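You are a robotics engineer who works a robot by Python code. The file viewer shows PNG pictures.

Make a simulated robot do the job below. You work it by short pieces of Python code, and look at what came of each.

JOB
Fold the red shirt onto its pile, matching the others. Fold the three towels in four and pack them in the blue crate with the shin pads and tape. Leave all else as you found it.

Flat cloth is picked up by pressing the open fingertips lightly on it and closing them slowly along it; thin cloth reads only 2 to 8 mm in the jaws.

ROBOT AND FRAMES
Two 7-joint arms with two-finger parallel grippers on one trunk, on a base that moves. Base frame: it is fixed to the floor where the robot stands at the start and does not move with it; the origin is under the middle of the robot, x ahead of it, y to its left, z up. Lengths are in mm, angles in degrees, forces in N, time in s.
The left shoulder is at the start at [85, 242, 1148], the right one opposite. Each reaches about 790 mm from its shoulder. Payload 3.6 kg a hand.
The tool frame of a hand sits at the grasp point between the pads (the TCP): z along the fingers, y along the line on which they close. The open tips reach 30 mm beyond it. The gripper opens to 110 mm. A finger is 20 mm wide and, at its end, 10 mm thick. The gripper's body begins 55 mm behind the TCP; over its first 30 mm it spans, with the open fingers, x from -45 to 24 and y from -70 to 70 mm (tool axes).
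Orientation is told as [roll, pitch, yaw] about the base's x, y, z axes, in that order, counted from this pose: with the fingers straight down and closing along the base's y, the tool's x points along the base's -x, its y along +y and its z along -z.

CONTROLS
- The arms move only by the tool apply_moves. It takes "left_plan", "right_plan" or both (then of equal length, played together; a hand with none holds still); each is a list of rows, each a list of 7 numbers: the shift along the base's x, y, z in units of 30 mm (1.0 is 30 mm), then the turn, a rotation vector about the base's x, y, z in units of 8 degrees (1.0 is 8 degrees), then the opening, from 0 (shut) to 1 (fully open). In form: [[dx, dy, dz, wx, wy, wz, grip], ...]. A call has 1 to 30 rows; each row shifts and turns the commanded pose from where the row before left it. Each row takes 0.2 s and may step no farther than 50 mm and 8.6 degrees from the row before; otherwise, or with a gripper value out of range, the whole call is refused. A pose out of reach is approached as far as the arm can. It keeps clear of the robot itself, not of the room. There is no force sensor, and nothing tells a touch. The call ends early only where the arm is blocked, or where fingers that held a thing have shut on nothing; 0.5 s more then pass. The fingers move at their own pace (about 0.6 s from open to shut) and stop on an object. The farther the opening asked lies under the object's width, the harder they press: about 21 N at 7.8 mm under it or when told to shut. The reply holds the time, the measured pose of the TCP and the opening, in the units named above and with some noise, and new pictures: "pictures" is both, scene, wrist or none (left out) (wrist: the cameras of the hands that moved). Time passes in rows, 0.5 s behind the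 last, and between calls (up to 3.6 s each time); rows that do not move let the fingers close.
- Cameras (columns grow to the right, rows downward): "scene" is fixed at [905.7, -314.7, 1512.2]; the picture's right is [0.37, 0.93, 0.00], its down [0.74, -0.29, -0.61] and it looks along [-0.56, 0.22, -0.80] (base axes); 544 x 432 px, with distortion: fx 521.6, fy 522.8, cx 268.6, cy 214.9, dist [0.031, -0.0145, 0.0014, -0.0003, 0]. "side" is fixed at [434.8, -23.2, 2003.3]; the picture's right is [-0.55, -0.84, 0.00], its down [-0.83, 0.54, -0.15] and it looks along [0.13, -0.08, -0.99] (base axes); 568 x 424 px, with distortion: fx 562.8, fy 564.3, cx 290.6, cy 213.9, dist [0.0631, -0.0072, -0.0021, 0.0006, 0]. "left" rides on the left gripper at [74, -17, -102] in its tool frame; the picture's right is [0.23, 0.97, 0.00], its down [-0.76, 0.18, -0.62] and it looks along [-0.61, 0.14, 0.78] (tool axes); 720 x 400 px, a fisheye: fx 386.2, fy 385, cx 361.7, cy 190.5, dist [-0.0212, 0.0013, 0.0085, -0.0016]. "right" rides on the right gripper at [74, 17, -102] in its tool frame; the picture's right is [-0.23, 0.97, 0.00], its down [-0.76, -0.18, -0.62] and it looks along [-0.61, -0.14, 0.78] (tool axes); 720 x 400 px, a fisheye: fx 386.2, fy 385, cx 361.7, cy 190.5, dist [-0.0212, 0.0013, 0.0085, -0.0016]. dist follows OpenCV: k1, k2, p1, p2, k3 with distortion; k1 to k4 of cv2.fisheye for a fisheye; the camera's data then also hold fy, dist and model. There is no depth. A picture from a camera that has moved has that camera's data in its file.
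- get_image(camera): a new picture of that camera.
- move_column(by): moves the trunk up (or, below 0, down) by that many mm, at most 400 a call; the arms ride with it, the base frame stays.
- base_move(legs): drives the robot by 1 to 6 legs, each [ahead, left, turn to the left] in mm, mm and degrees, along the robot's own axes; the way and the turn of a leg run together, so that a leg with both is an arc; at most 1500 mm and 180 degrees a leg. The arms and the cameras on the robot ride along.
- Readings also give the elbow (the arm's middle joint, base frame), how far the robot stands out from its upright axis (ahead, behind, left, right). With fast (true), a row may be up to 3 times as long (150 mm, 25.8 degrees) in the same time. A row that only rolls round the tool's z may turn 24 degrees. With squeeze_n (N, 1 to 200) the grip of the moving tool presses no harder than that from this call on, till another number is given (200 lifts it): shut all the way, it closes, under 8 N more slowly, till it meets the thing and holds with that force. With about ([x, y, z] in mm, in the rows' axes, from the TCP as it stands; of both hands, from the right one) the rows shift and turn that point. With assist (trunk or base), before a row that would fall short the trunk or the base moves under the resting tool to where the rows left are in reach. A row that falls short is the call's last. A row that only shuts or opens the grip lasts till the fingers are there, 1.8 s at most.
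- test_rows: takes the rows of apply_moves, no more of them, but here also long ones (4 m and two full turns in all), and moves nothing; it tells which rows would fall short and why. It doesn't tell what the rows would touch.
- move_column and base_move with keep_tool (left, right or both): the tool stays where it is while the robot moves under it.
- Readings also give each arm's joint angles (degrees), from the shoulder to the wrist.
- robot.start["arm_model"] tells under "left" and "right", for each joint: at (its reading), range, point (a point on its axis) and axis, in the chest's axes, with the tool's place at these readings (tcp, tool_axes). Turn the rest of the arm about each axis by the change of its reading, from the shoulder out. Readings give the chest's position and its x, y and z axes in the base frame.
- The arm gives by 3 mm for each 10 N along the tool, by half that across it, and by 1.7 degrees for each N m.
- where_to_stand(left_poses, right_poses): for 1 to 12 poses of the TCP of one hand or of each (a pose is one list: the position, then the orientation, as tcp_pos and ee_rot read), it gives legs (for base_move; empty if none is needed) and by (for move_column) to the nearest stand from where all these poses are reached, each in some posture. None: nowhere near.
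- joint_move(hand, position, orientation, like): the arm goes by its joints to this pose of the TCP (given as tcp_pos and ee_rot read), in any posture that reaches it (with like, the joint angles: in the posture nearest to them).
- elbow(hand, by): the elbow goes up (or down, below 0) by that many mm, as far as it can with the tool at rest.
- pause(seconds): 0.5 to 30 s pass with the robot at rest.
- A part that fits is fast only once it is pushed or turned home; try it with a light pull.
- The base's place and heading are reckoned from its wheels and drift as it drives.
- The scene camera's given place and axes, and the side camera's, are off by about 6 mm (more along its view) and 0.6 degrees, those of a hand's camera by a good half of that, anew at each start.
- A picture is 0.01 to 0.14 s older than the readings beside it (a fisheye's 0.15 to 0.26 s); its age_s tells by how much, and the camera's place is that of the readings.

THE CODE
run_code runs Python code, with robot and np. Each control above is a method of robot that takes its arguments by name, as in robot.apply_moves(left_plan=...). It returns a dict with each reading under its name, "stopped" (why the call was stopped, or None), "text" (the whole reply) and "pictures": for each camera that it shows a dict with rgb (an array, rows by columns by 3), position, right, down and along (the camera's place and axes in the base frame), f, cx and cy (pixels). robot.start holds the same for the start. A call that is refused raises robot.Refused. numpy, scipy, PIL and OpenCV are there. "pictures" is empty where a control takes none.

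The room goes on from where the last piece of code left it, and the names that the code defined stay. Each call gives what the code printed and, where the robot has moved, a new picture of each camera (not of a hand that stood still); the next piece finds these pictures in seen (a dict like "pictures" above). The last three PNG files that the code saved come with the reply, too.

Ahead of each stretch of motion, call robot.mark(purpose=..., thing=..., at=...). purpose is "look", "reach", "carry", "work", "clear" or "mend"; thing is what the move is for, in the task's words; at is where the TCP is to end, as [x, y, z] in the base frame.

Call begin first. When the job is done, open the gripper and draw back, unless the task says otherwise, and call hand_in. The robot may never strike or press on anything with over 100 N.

Request:
begin()

```text
The code runs in /workdir/runs/start0.
clock: 0.0
left_tcp_pos: [342.2, 63.3, 1052.8]
left_ee_rot: [-0.3, 0.0, -0.1]
left_gripper_width: 109.9
left_joint angles: [125.5, 26.1, -94.7, 125.8, 142.3, -98.6, 127.3]
left_elbow: [351.1, 352.9, 1270.0]
right_tcp_pos: [327.4, -251.7, 922.3]
right_ee_rot: [-0.2, -0.1, -0.1]
right_gripper_width: 109.9
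right_joint angles: [75.2, 67.5, -71.6, 143.4, 119.1, -116.3, 112.9]
right_elbow: [220.2, -518.9, 1094.9]
trunk travel left (down, up): [-265.0, 498.0]
robot x, y, heading: [1.0, -0.0, -0.4]
stands out: [420.0, 270.0, 410.0, 580.0]
chest position: [65.6, 0.1, 1151.5]
chest axes: [[0.9834, 0.0, -0.1813], [0.0, 1.0, 0.0001], [0.1813, -0.0001, 0.9834]]
at 0 s; pictures: scene, right, left, side
```

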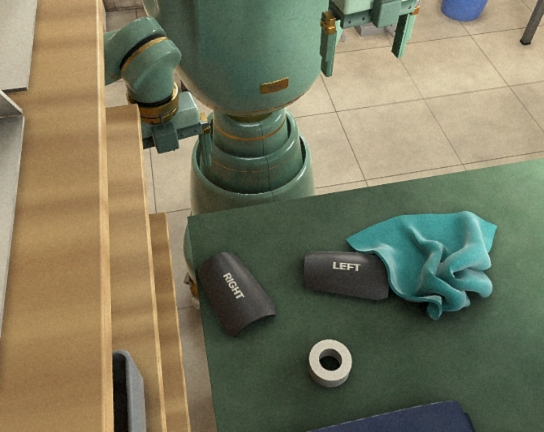

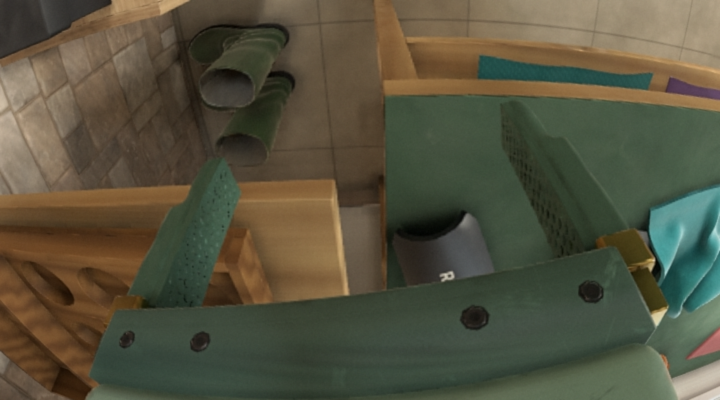

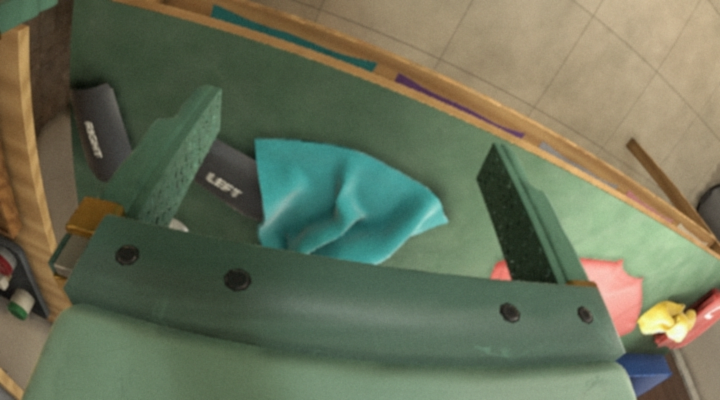

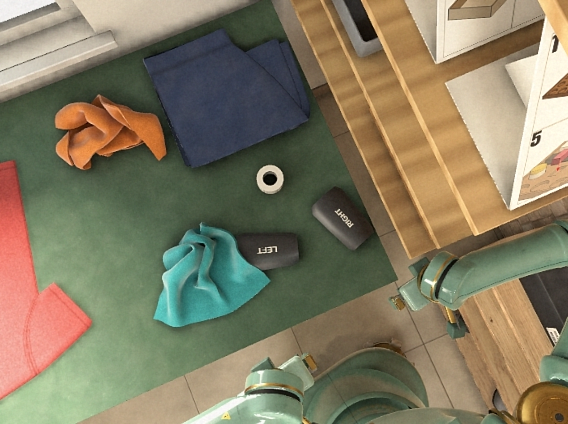

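```python
import numpy as np, cv2, json
from PIL import Image
s=robot.start
for k,v in s.items():
    if k not in('pictures',): print(k, ':', v)
for c,p in s['pictures'].items():
    print(c,{k:(v if k!='rgb' else v.shape) for k,v in p.items()})
def save(p,name,sc=2):
    im=Image.fromarray(p['rgb'] if isinstance(p,dict) else p)
    im=im.resize((int(im.width*sc),int(im.height*sc)),Image.LANCZOS); im.save(name)
save(s['pictures']['side'],'side.png',2.5)
save(s['pictures']['scene'],'scene.png',2.5)
save(s['pictures']['left'],'left.png',2)
print([m for m in dir(robot) if not m.startswith('_')])
```

```text
stopped : None
text : clock: 0.0
left_tcp_pos: [342.2, 63.3, 1052.8]
left_ee_rot: [-0.3, 0.0, -0.1]
left_gripper_width: 109.9
left_joint angles: [125.5, 26.1, -94.7, 125.8, 142.3, -98.6, 127.3]
left_elbow: [351.1, 352.9, 1270.0]
right_tcp_pos: [327.4, -251.7, 922.3]
right_ee_rot: [-0.2, -0.1, -0.1]
right_gripper_width: 109.9
right_joint angles: [75.2, 67.5, -71.6, 143.4, 119.1, -116.3, 112.9]
right_elbow: [220.2, -518.9, 1094.9]
trunk travel left (down, up): [-265.0, 498.0]
robot x, y, heading: [1.0, -0.0, -0.4]
stands out: [420.0, 270.0, 410.0, 580.0]
chest position: [65.6, 0.1, 1151.5]
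chest axes: [[0.9834, 0.0, -0.1813], [0.0, 1.0, 0.0001], [0.1813, -0.0001, 0.9834]]
clock : 0.0
left_tcp_pos : [342.2, 63.3, 1052.8]
left_ee_rot : [-0.3, 0.0, -0.1]
left_gripper_width : 109.9
left_joint angles : [125.5, 26.1, -94.7, 125.8, 142.3, -98.6, 127.3]
left_elbow : [351.1, 352.9, 1270.0]
right_tcp_pos : [327.4, -251.7, 922.3]
right_ee_rot : [-0.2, -0.1, -0.1]
right_gripper_width : 109.9
right_joint angles : [75.2, 67.5, -71.6, 143.4, 119.1, -116.3, 112.9]
right_elbow : [220.2, -518.9, 1094.9]
trunk travel left (down, up) : [-265.0, 498.0]
robot x, y, heading : [1.0, -0.0, -0.4]
stands out : [420.0, 270.0, 410.0, 580.0]
chest position : [65.6, 0.1, 1151.5]
chest axes : [[0.9834, 0.0, -0.1813], [0.0, 1.0, 0.0001], [0.1813, -0.0001, 0.9834]]
arm_model : {'left': {'at': [125.53, 26.05, -94.73, 125.76, 142.29, -98.56, 127.33], 'range': [[-66.0, 170.0], [-23.0, 147.0], [-147.0, 147.0], [2.0, 144.0], [-164.0, 164.0], [-164.0, 164.0], [-172.0, 172.0]], 'point': [[19.4, 173.8, 0.2], [19.4, 241.8, 0.2], [87.8, 282.9, 49.1], [259.2, 352.8, 168.6], [274.2, 257.3, 170.1], [254.8, 64.7, 140.1], [264.8, 64.4, 86.0]], 'axis': [[0.0, -1.0, 0.0001], [-0.5815, 0.0001, 0.8136], [-0.7309, -0.4392, -0.5224], [0.55, 0.074, -0.8319], [0.0992, 0.9832, 0.1531], [-0.7664, 0.5294, 0.3639], [-0.1814, 0.0061, 0.9834]], 'slides': [False, False, False, False, False, False, False], 'tcp': [289.3, 63.6, -46.8], 'tool_axes': [[-0.9834, 0.0018, -0.1814], [0.0028, 1.0, -0.0057], [0.1814, -0.0061, -0.9834]]}, 'right': {'at': [75.21, 67.47, -71.56, 143.42, 119.07, -116.35, 112.95], 'range': [[-66.0, 170.0], [-23.0, 147.0], [-147.0, 147.0], [2.0, 144.0], [-164.0, 164.0], [-164.0, 164.0], [-172.0, 172.0]], 'point': [[19.4, -173.6, 0.2], [19.4, -241.6, 0.2], [54.1, -328.1, -8.9], [162.0, -519.2, -27.8],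 [213.7, -438.4, -15.8], [263.8, -250.7, 9.2], [273.8, -250.9, -44.9]], 'axis': [[0.0, -1.0, 0.0001], [-0.2548, -0.0001, -0.967], [0.3705, -0.9237, -0.0975], [-0.0408, -0.1211, 0.9918], [0.2554, 0.9584, 0.1275], [0.876, 0.3346, -0.3472], [0.1828, -0.0041, -0.9831]], 'slides': [False, False, False, False, False, False, False], 'tcp': [298.5, -251.5, -177.6], 'tool_axes': [[-0.9831, 0.0011, -0.1828], [0.0019, 1.0, -0.0038], [0.1828, -0.0041, -0.9831]]}}
scene {'position': array([ 905.7, -314.7, 1512.2]), 'right': array([0.3687, 0.9295, 0.    ]), 'down': array([ 0.7391, -0.2932, -0.6065]), 'along': array([-0.5638,  0.2236, -0.7951]), 'f': 521.6, 'cx': 268.6, 'cy': 214.9, 'fy': 522.8, 'dist': array([ 0.031 , -0.0145,  0.0014, -0.0003,  0.    ]), 'model': 'radial', 'age_s': 0.052, 'rgb': (432, 544, 3)}
right {'position': array([ 253. , -233.9, 1024.1]), 'right': array([ 0.2282,  0.9736, -0.0052]), 'down': array([ 0.761 , -0.1751,  0.6247]), 'along': array([ 0.6073, -0.1464, -0.7808]), 'f': 386.2, 'cx': 361.7, 'cy': 190.5, 'fy': 385.0, 'dist': array([-0.0212,  0.0013,  0.0085, -0.0016]), 'model': 'fisheye', 'age_s': 0.222, 'rgb': (400, 720, 3)}
left {'position': array([ 267.6,   46.9, 1154.9]), 'right': array([-0.2256,  0.9742, -0.0072]), 'down': array([0.7622, 0.1812, 0.6214]), 'along': array([ 0.6067,  0.1347, -0.7835]), 'f': 386.2, 'cx': 361.7, 'cy': 190.5, 'fy': 385.0, 'dist': array([-0.0212,  0.0013,  0.0085, -0.0016]), 'model': 'fisheye', 'age_s': 0.238, 'rgb': (400, 720, 3)}
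side {'position': array([ 434.8,  -23.2, 2003.3]), 'right': array([-0.5474, -0.8369,  0.    ]), 'down': array([-0.8271,  0.541 , -0.1524]), 'along': array([ 0.1275, -0.0834, -0.9883]), 'f': 562.8, 'cx': 290.6, 'cy': 213.9, 'fy': 564.3, 'dist': array([ 0.0631, -0.0072, -0.0021,  0.0006,  0.    ]), 'model': 'radial', 'age_s': 0.026, 'rgb': (424, 568, 3)}
['Refused', 'start']
at 0 s; pictures: side.png, scene.png, left.png
```

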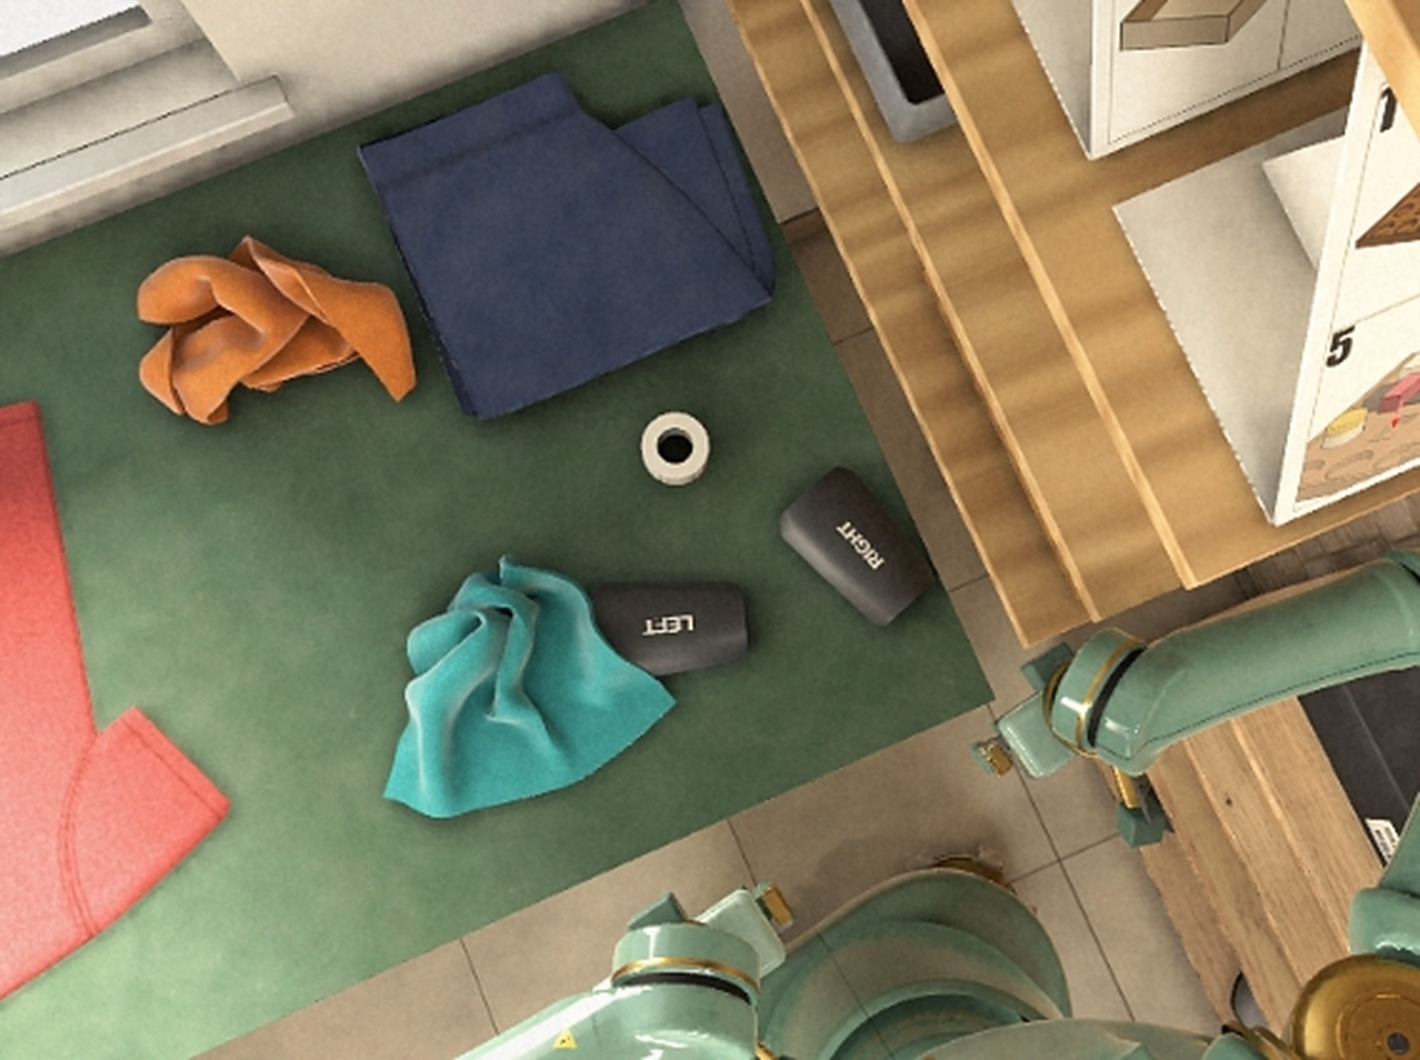

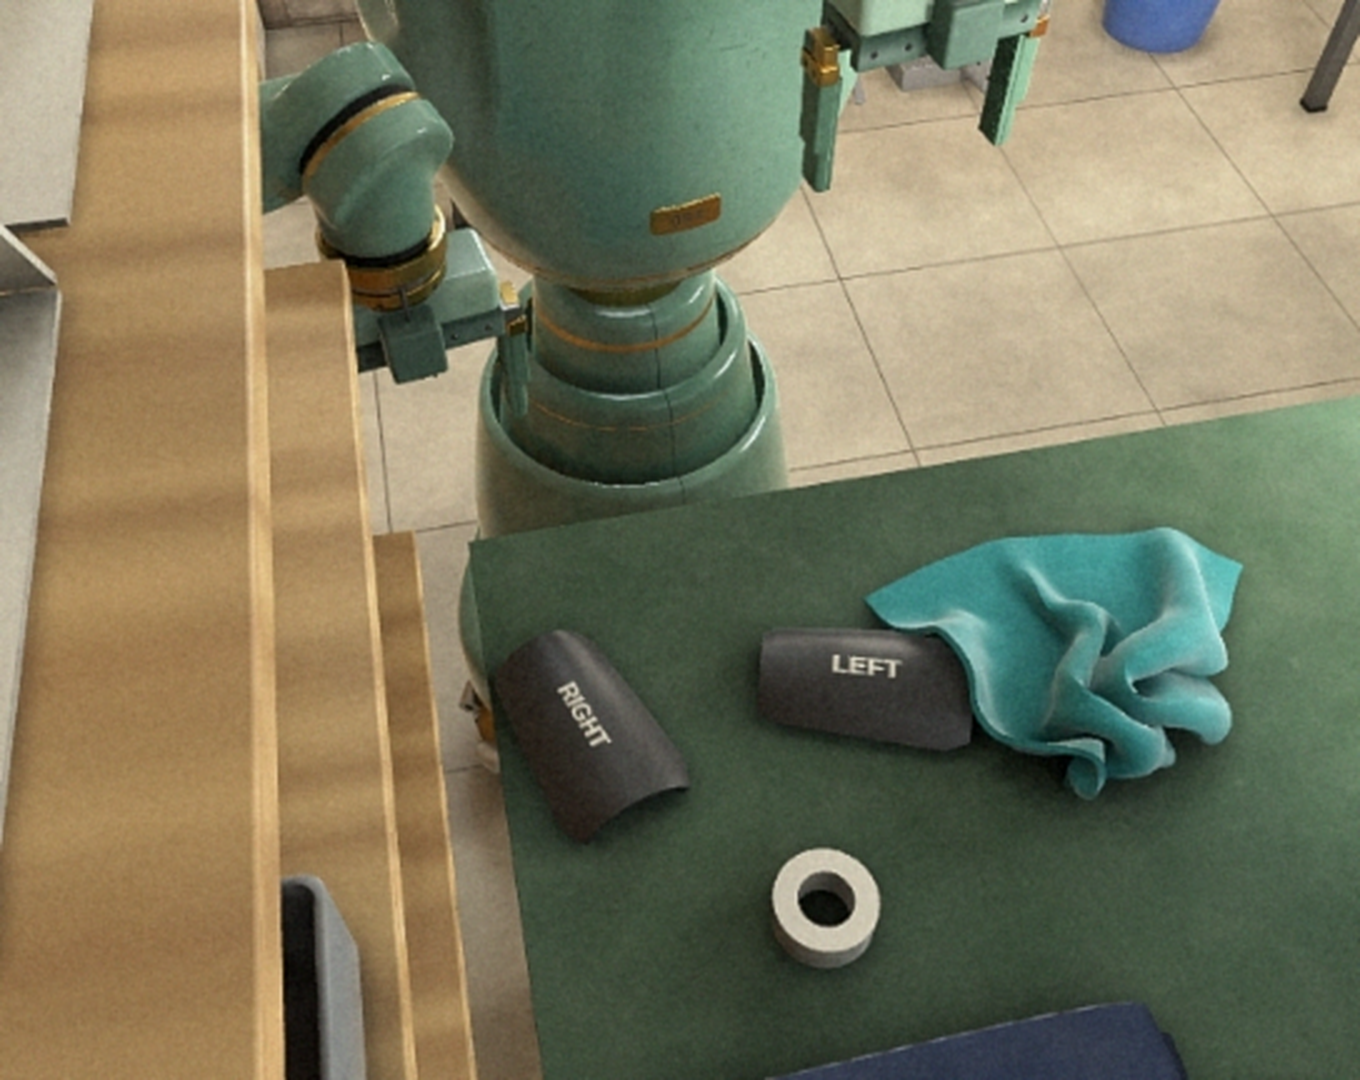

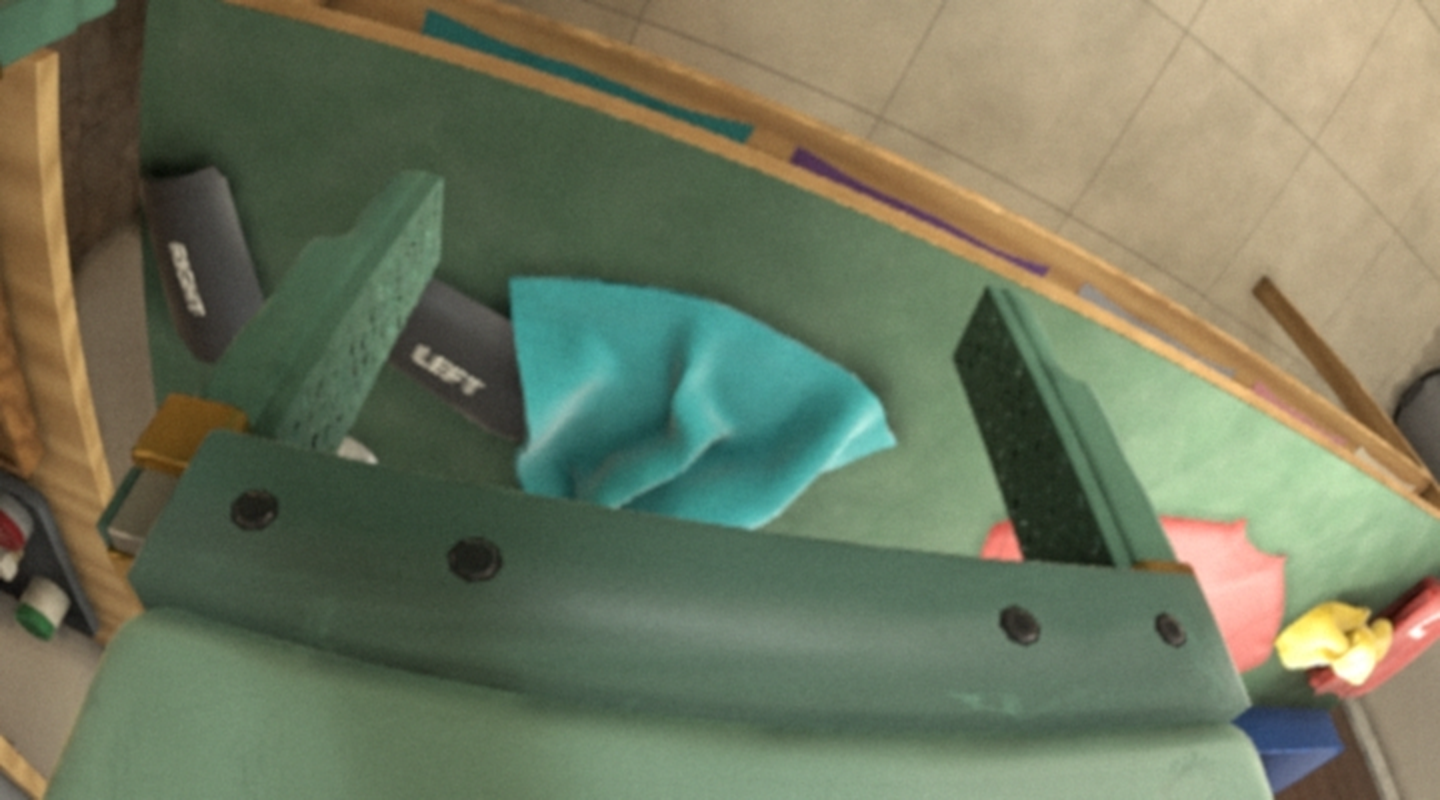

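```python
def Kmat(p): return np.array([[p['f'],0,p['cx']],[0,p['fy'],p['cy']],[0,0,1.]])
def Rcam(p):
    R=np.array([p['right'],p['down'],p['along']],float).T
    U,_,Vt=np.linalg.svd(R); return U@Vt
def ray(p,uv):
    uv=np.array(uv,float).reshape(-1,1,2)
    if p['model']=='fisheye':
        x=(uv[:,0,0]-p['cx'])/p['f']; y=(uv[:,0,1]-p['cy'])/p['fy']
        td=np.hypot(x,y); k=p['dist']; t=td.copy()
        for _ in range(20):
            f=t*(1+k[0]*t**2+k[1]*t**4+k[2]*t**6+k[3]*t**8)-td
            df=1+3*k[0]*t**2+5*k[1]*t**4+7*k[2]*t**6+9*k[3]*t**8
            t=t-f/df
        sc=np.sin(t)/np.maximum(td,1e-9)
        d=np.stack([x*sc,y*sc,np.cos(t)],1)
    else:
        n=cv2.undistortPoints(uv,Kmat(p),np.array(p['dist'],float)).reshape(-1,2)
        d=np.c_[n,np.ones(len(n))]; d/=np.linalg.norm(d,axis=1)[:,None]
    return d@Rcam(p).T
def proj(p,P):
    P=np.array(P,float).reshape(-1,3); c=(P-p['position'])@Rcam(p); k=p['dist']
    if p['model']=='fisheye':
        r=np.hypot(c[:,0],c[:,1]); t=np.arctan2(r,c[:,2])
        td=t*(1+k[0]*t**2+k[1]*t**4+k[2]*t**6+k[3]*t**8)
        x=c[:,0]/np.maximum(r,1e-9)*td; y=c[:,1]/np.maximum(r,1e-9)*td
        bad=t>1.45
    else:
        x0=c[:,0]/c[:,2]; y0=c[:,1]/c[:,2]; r2=x0**2+y0**2
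        f=1+k[0]*r2+k[1]*r2**2+k[4]*r2**3
        x=x0*f+2*k[2]*x0*y0+k[3]*(r2+2*x0**2); y=y0*f+k[2]*(r2+2*y0**2)+2*k[3]*x0*y0
        bad=(c[:,2]<=0)|(r2>1.2)
    uv=np.stack([x*p['f']+p['cx'],y*p['fy']+p['cy']],1); uv[bad]=-1000
    return uv
def onz(p,uv,z):
    d=ray(p,uv); t=(z-p['position'][2])/d[:,2]; return p['position']+d*t[:,None]
def tri(obs):
    A=np.zeros((3,3));b=np.zeros(3)
    L=[]
    for p,uv in obs:
        d=ray(p,uv)[0]; M=np.eye(3)-np.outer(d,d); A+=M; b+=M@p['position']; L.append((M,p['position']))
    X=np.linalg.solve(A,b); return X.round(1),[round(float(np.linalg.norm(M@(X-o))),1) for M,o in L]
P0=s['pictures']
def u(x,y,sc=2.5): return ((x+.5)/sc-.5,(y+.5)/sc-.5)
print('corner',tri([(P0['side'],u(993,702)),(P0['scene'],u(470,541))]))
print('tape top',tri([(P0['side'],u(675,446)),(P0['scene'],u(826,899))]))
print('teal c1',tri([(P0['side'],u(676,702)),(P0['scene'],u(866,599)),(P0['left'],u(510,279,2))]))
print('teal c2',tri([(P0['side'],u(385,797)),(P0['scene'],u(1243,566)),(P0['left'],u(896,444,2))]))
print('LEFT',tri([(P0['side'],u(668,626)),(P0['scene'],u(866,665)),(P0['left'],u(448,371,2))]))
print('RIGHT',tri([(P0['side'],u(860,545)),(P0['scene'],u(583,714)),(P0['left'],u(186,279,2))]))
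save(P0['right'],'right.png',2)
```

```text
corner (array([ 345.5, -240.2,  789.6]), [3.3, 3.3])
tape top (array([ 676.9, -130.1,  814.7]), [2.0, 2.0])
teal c1 (array([495.7, -15.7, 805. ]), [5.7, 2.0, 5.7])
teal c2 (array([564.3, 231.4, 801.7]), [5.1, 1.2, 5.7])
LEFT (array([551.3, -45. , 824.4]), [6.1, 2.1, 5.2])
RIGHT (array([ 519.4, -218.4,  826.3]), [6.4, 3.3, 5.4])
at 0 s; pictures: right.png
```

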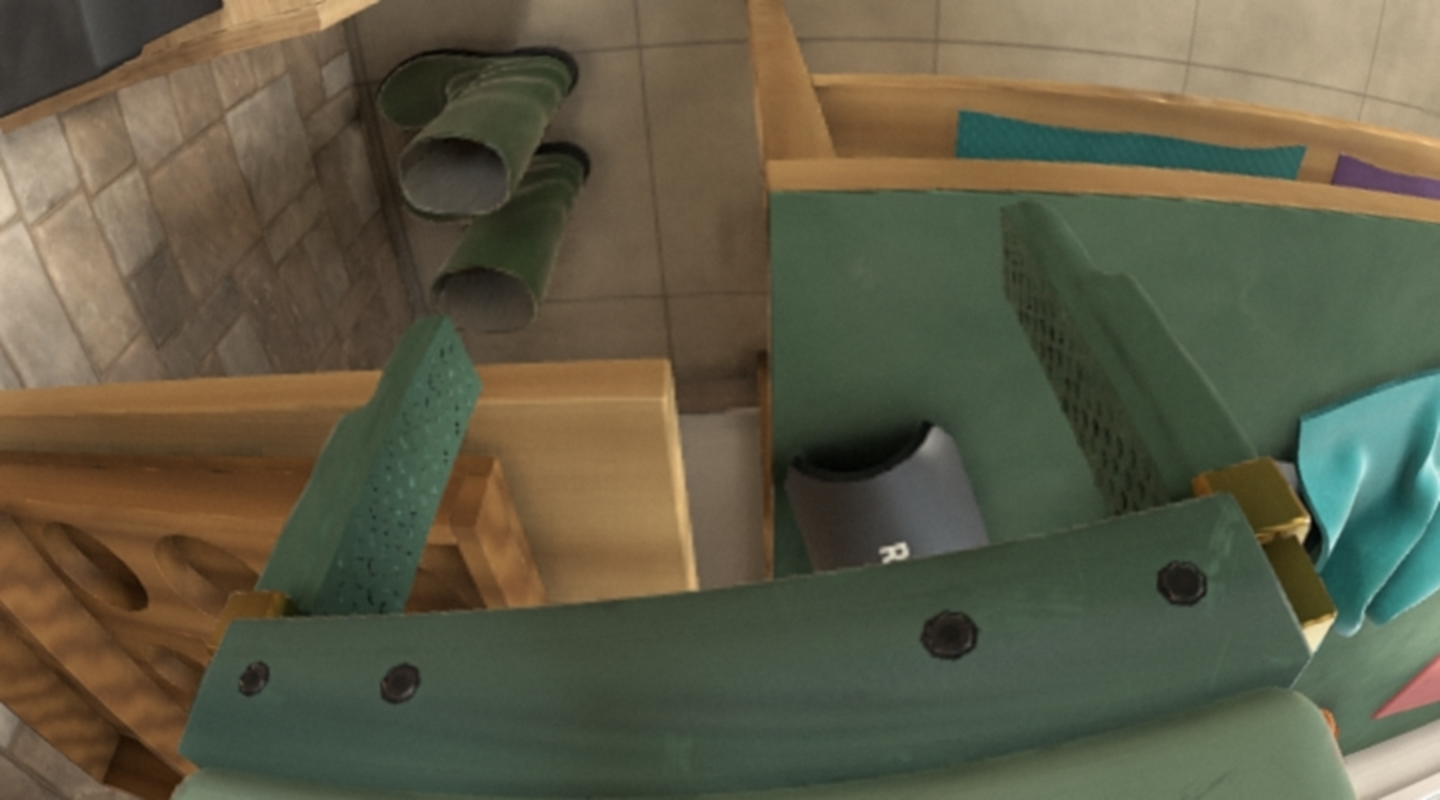

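```python
def ortho(p,z,xr,yr,res=1.5,grid=100,T=None):
    # top view: up = +x, left = +y ; T: optional (origin xy, yaw deg) frame
    xs=np.arange(xr[1],xr[0],-res); ys=np.arange(yr[1],yr[0],-res)
    X,Y=np.meshgrid(xs,ys,indexing='ij')
    Pw=np.stack([X.ravel(),Y.ravel(),np.full(X.size,z)],1)
    if T is not None: Pw=T(Pw)
    uv=proj(p,Pw).astype(np.float32)
    im=cv2.remap(np.ascontiguousarray(p['rgb']),uv[:,0].reshape(X.shape),uv[:,1].reshape(X.shape),cv2.INTER_CUBIC)
    if grid:
        ov=im.copy()
        for x in np.arange(np.ceil(xr[0]/grid)*grid,xr[1]+1,grid):
            r=int(round((xr[1]-x)/res)); cv2.line(ov,(0,r),(im.shape[1],r),(255,255,255),1)
        for y in np.arange(np.ceil(yr[0]/grid)*grid,yr[1]+1,grid):
            c=int(round((yr[1]-y)/res)); cv2.line(ov,(c,0),(c,im.shape[0]),(255,255,255),1)
        im=cv2.addWeighted(im,.75,ov,.25,0)
        for x in np.arange(np.ceil(xr[0]/grid)*grid,xr[1]+1,grid):
            r=int(round((xr[1]-x)/res)); cv2.putText(im,str(int(x)),(2,r-2),0,.42,(255,255,0),1,cv2.LINE_AA)
        for y in np.arange(np.ceil(yr[0]/grid)*grid,yr[1]+1,grid):
            c=int(round((yr[1]-y)/res)); cv2.putText(im,str(int(y)),(c+2,12),0,.42,(255,255,0),1,cv2.LINE_AA)
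    return im
Image.fromarray(ortho(P0['side'],790,(100,1400),(-600,900),1.2)).save('o1.png')
Image.fromarray(ortho(P0['left'],790,(100,1500),(-400,2400),2)).save('o2.png')
print('corner w/ right',tri([(P0['side'],u(993,702)),(P0['scene'],u(470,541)),(P0['right'],u(770,191,2))]))
print('teal c1',tri([(P0['right'],u(1300,419,2)),(P0['left'],u(510,279,2))]))
```

```text
corner w/ right (array([ 351.2, -241.1,  800.5]), [7.0, 3.2, 4.5])
teal c1 (array([493.9, -21.1, 813.4]), [2.8, 2.8])
at 0 s; pictures: o1.png, o2.png
```

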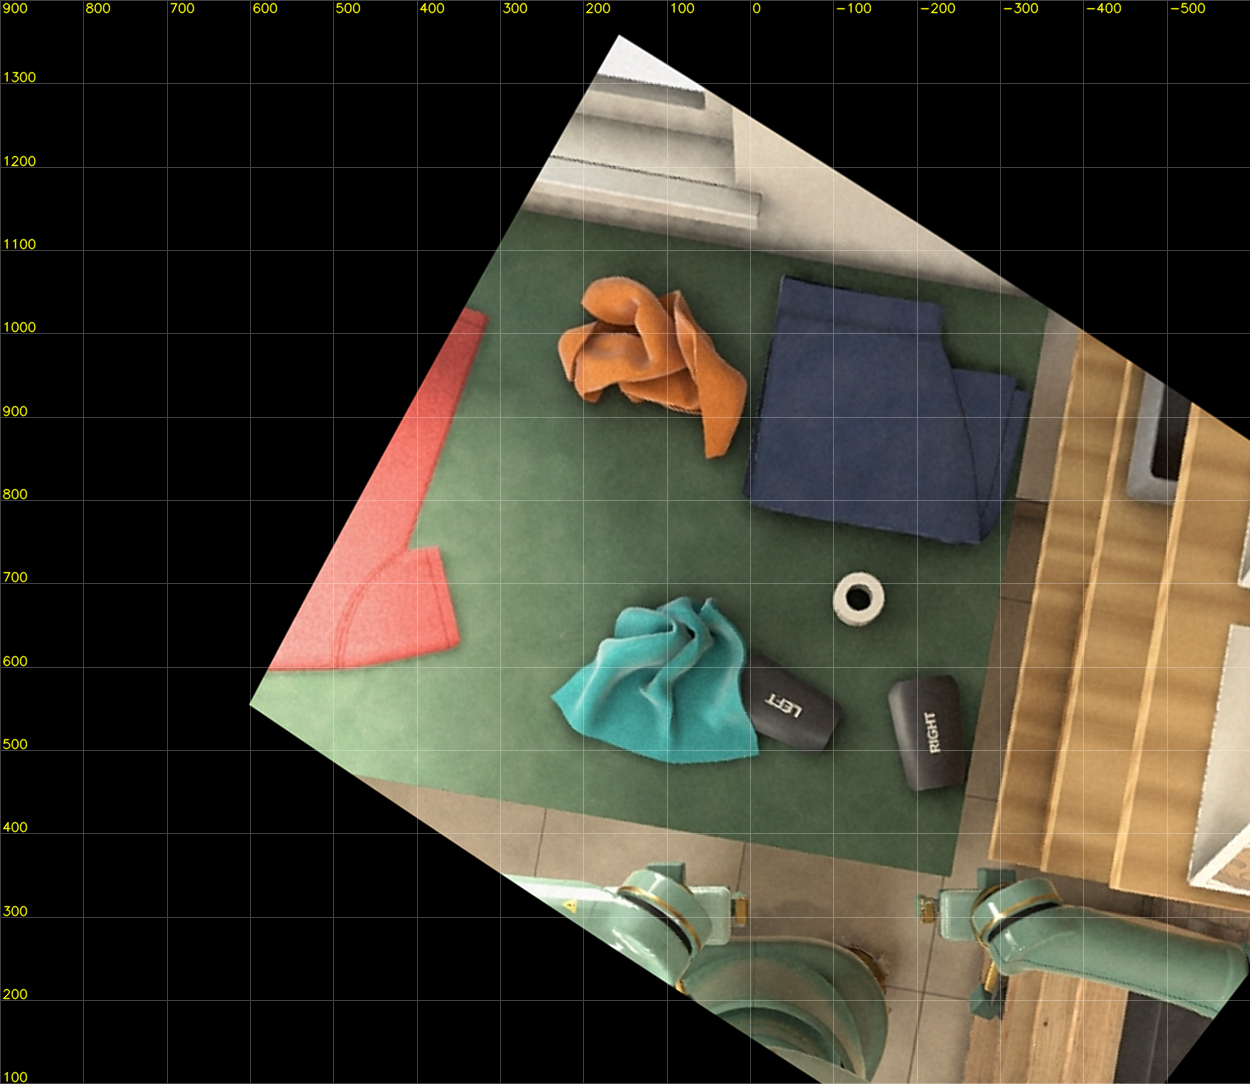

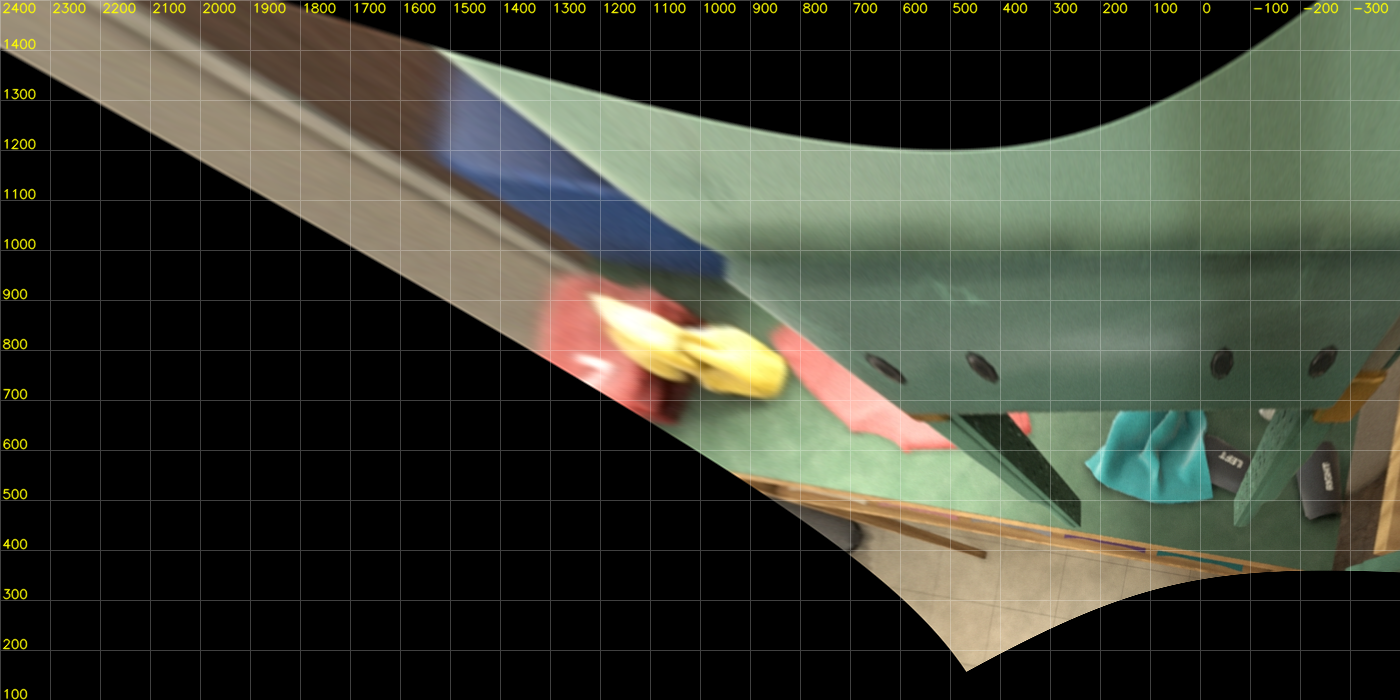

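```python
Image.fromarray(ortho(P0['left'],0,(-1000,1400),(-600,3200),3,200)).save('o2.png')
Image.fromarray(ortho(P0['scene'],0,(-1800,800),(-600,2000),3,200)).save('o1.png')
print(onz(P0['left'],[u(1262,283,2),u(1400,420,2)],0))
print(onz(P0['side'],[u(993,702),u(190,1059),u(680,2),u(0,256)],795))
print(onz(P0['left'],[u(232,2,2),u(700,140,2),u(1100,320,2),u(1438,520,2)],795))
for x in (700,800,900,1000):
    r=robot.where_to_stand(left_poses=[[x,200,820,0,0,0]],right_poses=[[x,-200,820,0,0,0]])
    print(x,r['text'] if isinstance(r,dict) else r)
```

```text
[[ 650.89669943 1268.55180362    0.        ]
 [ 858.76267728 2117.68100717    0.        ]]
[[ 347.15925942 -236.075854    795.        ]
 [ 470.28996545  474.08620781  795.        ]
 [1025.27049296 -357.75946329  795.        ]
 [1148.00879404  275.00677728  795.        ]]
[[ 359.46309888 -196.82545102  795.        ]
 [ 401.3092958    63.16786874  795.        ]
 [ 446.95243536  320.0889459   795.        ]
 [ 554.80249499  927.95106763  795.        ]]
700 legs: [[75.0, 0.0, 0.0]]
by: -200.0
800 legs: [[225.0, 75.0, 0.0]]
by: 0.0
900 legs: None
by: None
1000 legs: None
by: None
at 0 s; pictures: scene, side, o2.png, o1.png
```

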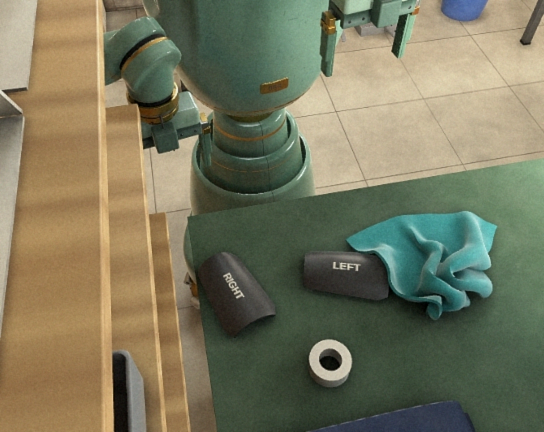

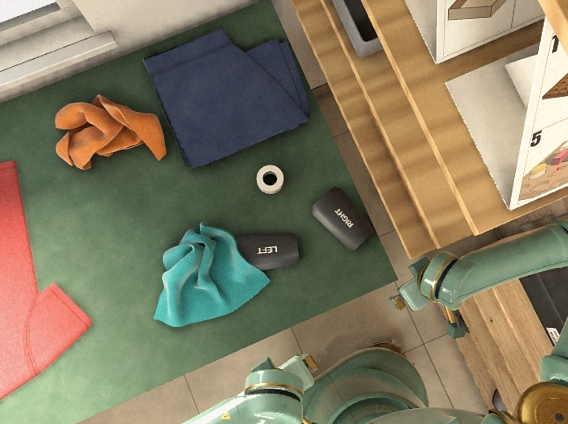

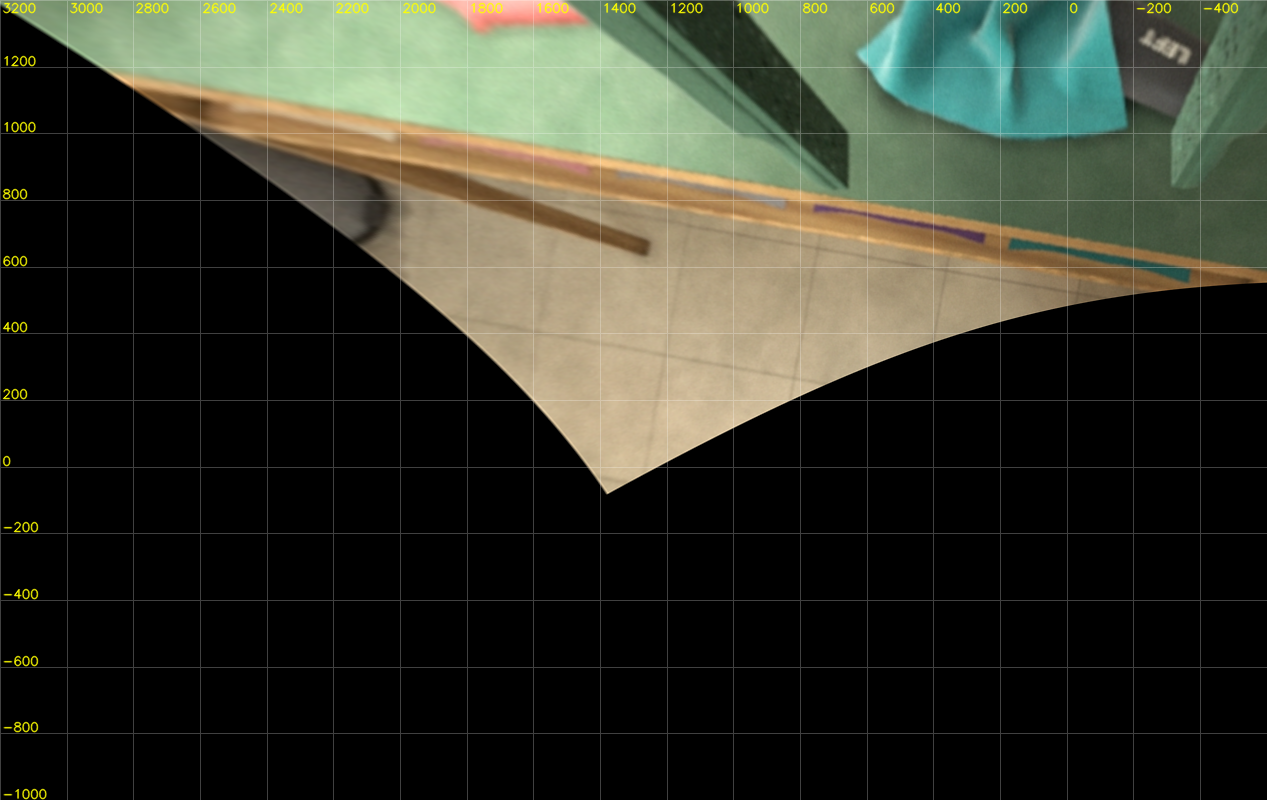

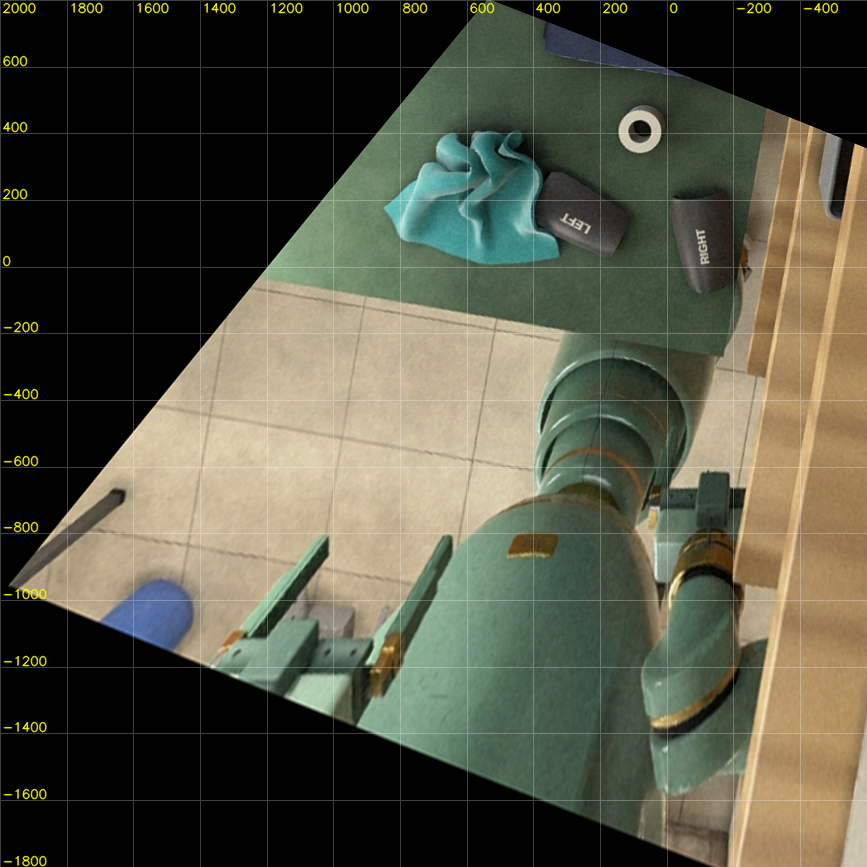

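```python
def crop(p,box,sc):
    im=Image.fromarray(p['rgb'] if isinstance(p,dict) else p).crop(box); return np.array(im.resize((int(im.width*sc),int(im.height*sc)),Image.LANCZOS))
def avg(cam,n=4):
    L=[robot.get_image(camera=cam) for _ in range(n)]
    ps=[l['pictures'][cam] for l in L]
    p=dict(ps[-1]); p['rgb']=np.mean([q['rgb'].astype(float) for q in ps],0).round().astype(np.uint8); return p
from scipy.optimize import least_squares
# rim points in scene (2.5x px)
rims={'outer':[(482,385),(490,425),(540,468),(630,487),(720,465),(768,420),(777,390)],
      'mid':[(508,340),(545,385),(610,402),(690,388),(740,345),(748,315)],
      'ring':[(537,322),(580,343),(630,349),(680,337),(712,312)]}
for k,pts in rims.items():
    uv=[u(*q) for q in pts]
    for z in (400,500,600,700,800):
        Q=onz(P0['scene'],uv,z)[:,:2]
        A=np.c_[2*Q,np.ones(len(Q))]; c=np.linalg.lstsq(A,(Q**2).sum(1),rcond=None)[0]
        print(k,z,c[:2].round(),np.sqrt(c[2]+c[0]**2+c[1]**2).round())
a=crop(P0['side'],(270,320,450,424),6); b=crop(P0['scene'],(150,40,350,330),3.5)
Image.fromarray(a).save('a.png'); Image.fromarray(b).save('b.png')
```

```text
outer 400 [-129.   42.] 176.0
outer 500 [-36.   9.] 160.0
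outer 600 [ 57. -23.] 145.0
outer 700 [150. -55.] 129.0
outer 800 [243. -87.] 113.0
mid 400 [-228.   73.] 150.0
mid 500 [-126.   38.] 137.0
mid 600 [-24.   3.] 123.0
mid 700 [ 78. -32.] 110.0
mid 800 [180. -67.] 96.0
ring 400 [-295.   93.] 132.0
ring 500 [-187.   56.] 120.0
ring 600 [-79.  20.] 108.0
ring 700 [ 29. -17.] 97.0
ring 800 [137. -54.] 85.0
at 0 s; pictures: a.png, b.png
```

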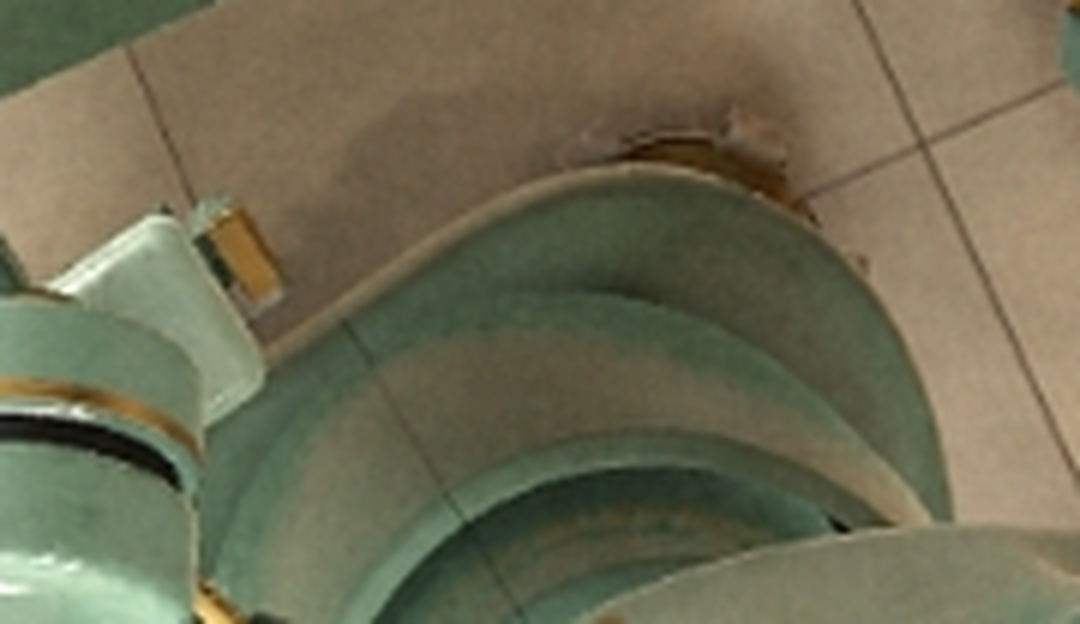

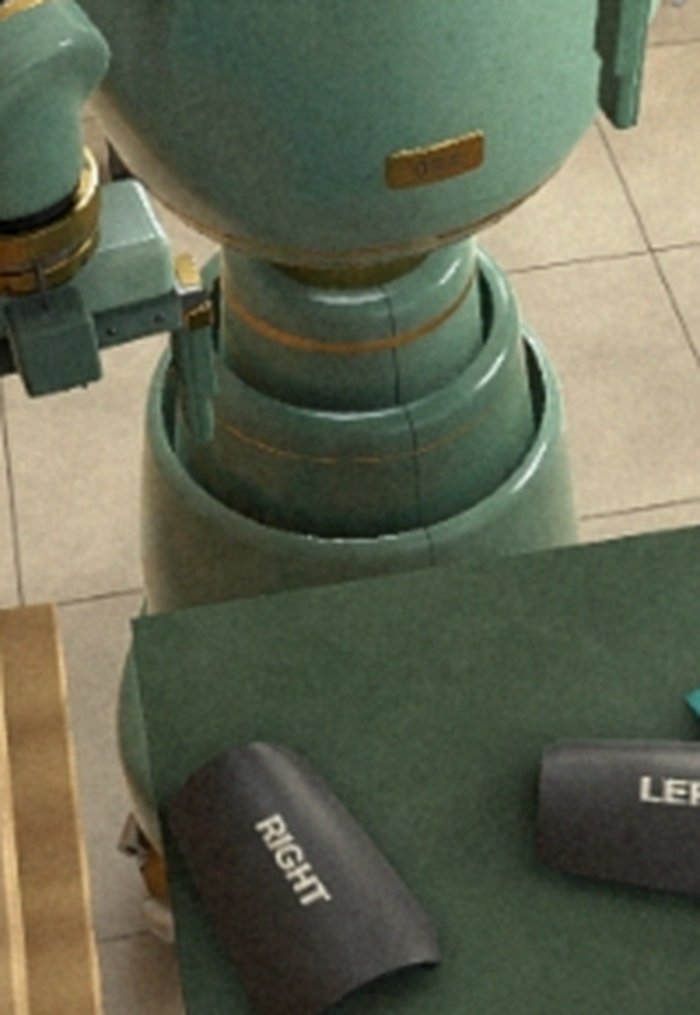

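```python
print('shelf cloth',tri([(P0['right'],u(960,112,2)),(P0['left'],u(428,12,2))]),tri([(P0['right'],u(1305,148,2)),(P0['left'],u(752,128,2))]),tri([(P0['right'],u(1338,156,2)),(P0['left'],u(797,149,2))]))
r=robot.test_rows(left_plan=[[(600-342)/30,(240-63)/30,(820-1053)/30,0,0,0,1]]+[[25/30,0,0,0,0,0,1]]*10)
print(r['text']); print({k:v for k,v in r.items() if k not in('text','pictures')})
r=robot.test_rows(left_plan=[[(600-342)/30,(240-63)/30,(820-1053)/30,0,-45/8,0,1]]+[[25/30,0,0,0,0,0,1]]*10)
print(r['text'])
```

```text
shelf cloth (array([ 402.2, -139.8,  630.4]), [2.8, 2.8]) (array([448.7, 103.6, 632. ]), [4.2, 4.2]) (array([458.2, 139.4, 628.9]), [4.5, 4.5])
left hand would fall short: row 4, 5, 6, 7, 8, 9, 10, 11 (row 4: the arm is stretched; short by 3.0 mm and 0.0 degrees; no clear posture reaches the last pose from here; it does with the base 200.0 mm ahead and 0.0 to the left and the trunk moved by -150.0; with assist the robot looks for a place from which the rows are in reach)
{'stopped': None, 'left hand would fall short': 'row 4, 5, 6, 7, 8, 9, 10, 11 (row 4: the arm is stretched; short by 3.0 mm and 0.0 degrees; no clear posture reaches the last pose from here; it does with the base 200.0 mm ahead and 0.0 to the left and the trunk moved by -150.0; with assist the robot looks for a place from which the rows are in reach)'}
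left hand would fall short: row 9, 10, 11 (row 9: the arm is stretched; short by 10.0 mm and 0.0 degrees; the last pose is in reach with the trunk moved by -200.0 mm; with assist the robot looks for a place from which the rows are in reach)
at 0 s; pictures: scene, side
```

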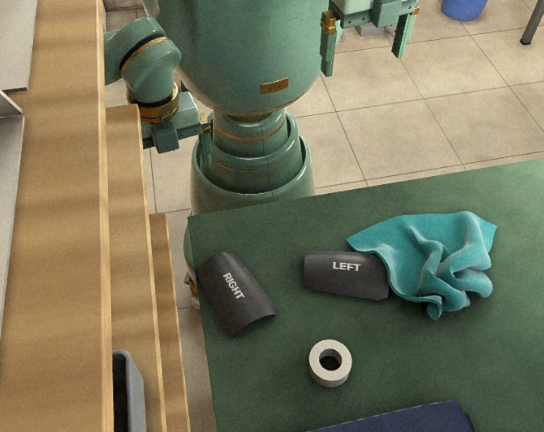

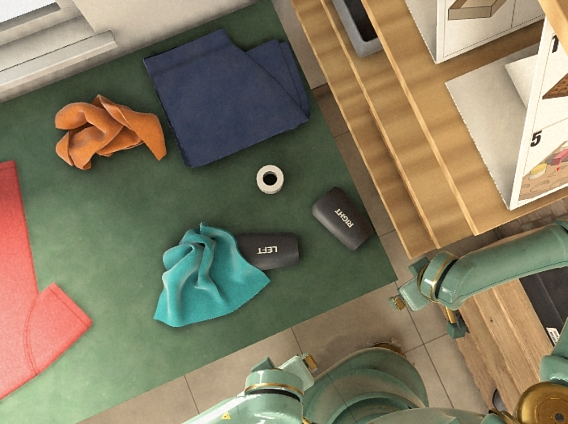

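```python
def ony(p,uv,y):
    d=ray(p,uv); t=(y-p['position'][1])/d[:,1]; return p['position']+d*t[:,None]
print('plate',ony(P0['scene'],[u(685,213),u(680,268),u(672,300),u(660,345),u(672,395),u(682,478)],0).round())
from scipy.spatial.transform import Rotation as Rot
TH=np.radians(-9.9); O=np.array([348.,-238,0]); RT=Rot.from_euler('z',TH).as_matrix()
def T2B(P): return np.array(P,float)@RT.T+O
def B2T(P): return (np.array(P,float)-O)@RT
print('robot in T',B2T([1,0,0]))
Image.fromarray(ortho(P0['side'],795,(-100,750),(-100,1000),0.85,100,T2B)).save('o1.png')
for xx in (700,725,750,775):
    r=robot.test_rows(left_plan=[[(xx-342)/30,(240-63)/30,(820-1053)/30,0,0,0,1]]); print(xx,r['text'])
for ang in (30,45,60):
  for xx in (800,850,900):
    r=robot.test_rows(left_plan=[[(xx-342)/30,(240-63)/30,(820-1053)/30,0,-ang/8,0,1]]); print(ang,xx,r['text'][:260])
```

```text
plate [[140.   0. 848.]
 [130.   0. 784.]
 [112.   0. 734.]
 [ 81.   0. 652.]
 [112.   0. 615.]
 [138.   0. 523.]]
robot in T [-382.75206204  174.79662183    0.        ]
700 left hand would fall short: row 1 (row 1: the arm is stretched; short by 31.0 mm and 0.0 degrees; the last pose is in reach with the trunk moved by -150.0 mm; with assist the robot looks for a place from which the rows are in reach)
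725 left hand would fall short: row 1 (row 1: the arm is stretched; short by 59.0 mm and 0.0 degrees; the last pose is in reach with the trunk moved by -200.0 mm; with assist the robot looks for a place from which the rows are in reach)
750 left hand would fall short: row 1 (row 1: the arm is stretched; short by 87.0 mm and 0.0 degrees; the last pose is in reach with the trunk moved by -150.0 mm; with assist the robot looks for a place from which the rows are in reach)
775 left hand would fall short: row 1 (row 1: the arm is stretched; short by 114.0 mm and 0.0 degrees; the last pose is in reach with the trunk moved by -250.0 mm; with assist the robot looks for a place from which the rows are in reach)
30 800 left hand would fall short: row 1 (row 1: the arm is stretched; short by 49.0 mm and 3.0 degrees; the last pose is in reach with the trunk moved by -150.0 mm; with assist the robot looks for a place from which the rows are in reach)
30 850 left hand would fall short: row 1 (row 1: the arm is stretched; short by 109.0 mm and 6.0 degrees; the last pose is in reach with the trunk moved by -200.0 mm; with assist the robot looks for a place from which the rows are in reach)
30 900 left hand would fall short: row 1 (row 1: the arm is stretched; short by 169.0 mm and 8.0 degrees; no clear posture reaches the last pose from here; it does with the base 100.0 mm ahead and 0.0 to the left and the trunk moved by -150.0; with assist the robot l
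45 800 left hand would fall short: row 1 (row 1: the arm is stretched; short by 11.0 mm and 1.0 degrees; the last pose is in reach with the trunk moved by -100.0 mm; with assist the robot looks for a place from which the rows are in reach)
45 850 left hand would fall short: row 1 (row 1: the arm is stretched; short by 71.0 mm and 6.0 degrees; the last pose is in reach with the trunk moved by -200.0 mm; with assist the robot looks for a place from which the rows are in reach)
45 900 left hand would fall short: row 1 (row 1: the arm is stretched; short by 131.0 mm and 9.0 degrees; the last pose is in reach with the trunk moved by -200.0 mm; with assist the robot looks for a place from which the rows are in reach)
60 800 every row is in reach
60 850 left hand would fall short: row 1 (row 1: the arm is stretched; short by 47.0 mm and 5.0 degrees; the last pose is in reach with the trunk moved by -150.0 mm; with assist the robot looks for a place from which the rows are in reach)
60 900 left hand would fall short: row 1 (row 1: the arm is stretched; short by 103.0 mm and 10.0 degrees; the last pose is in reach with the trunk moved by -250.0 mm; with assist the robot looks for a place from which the rows are in reach)
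at 0 s; pictures: scene, side, o1.png
```

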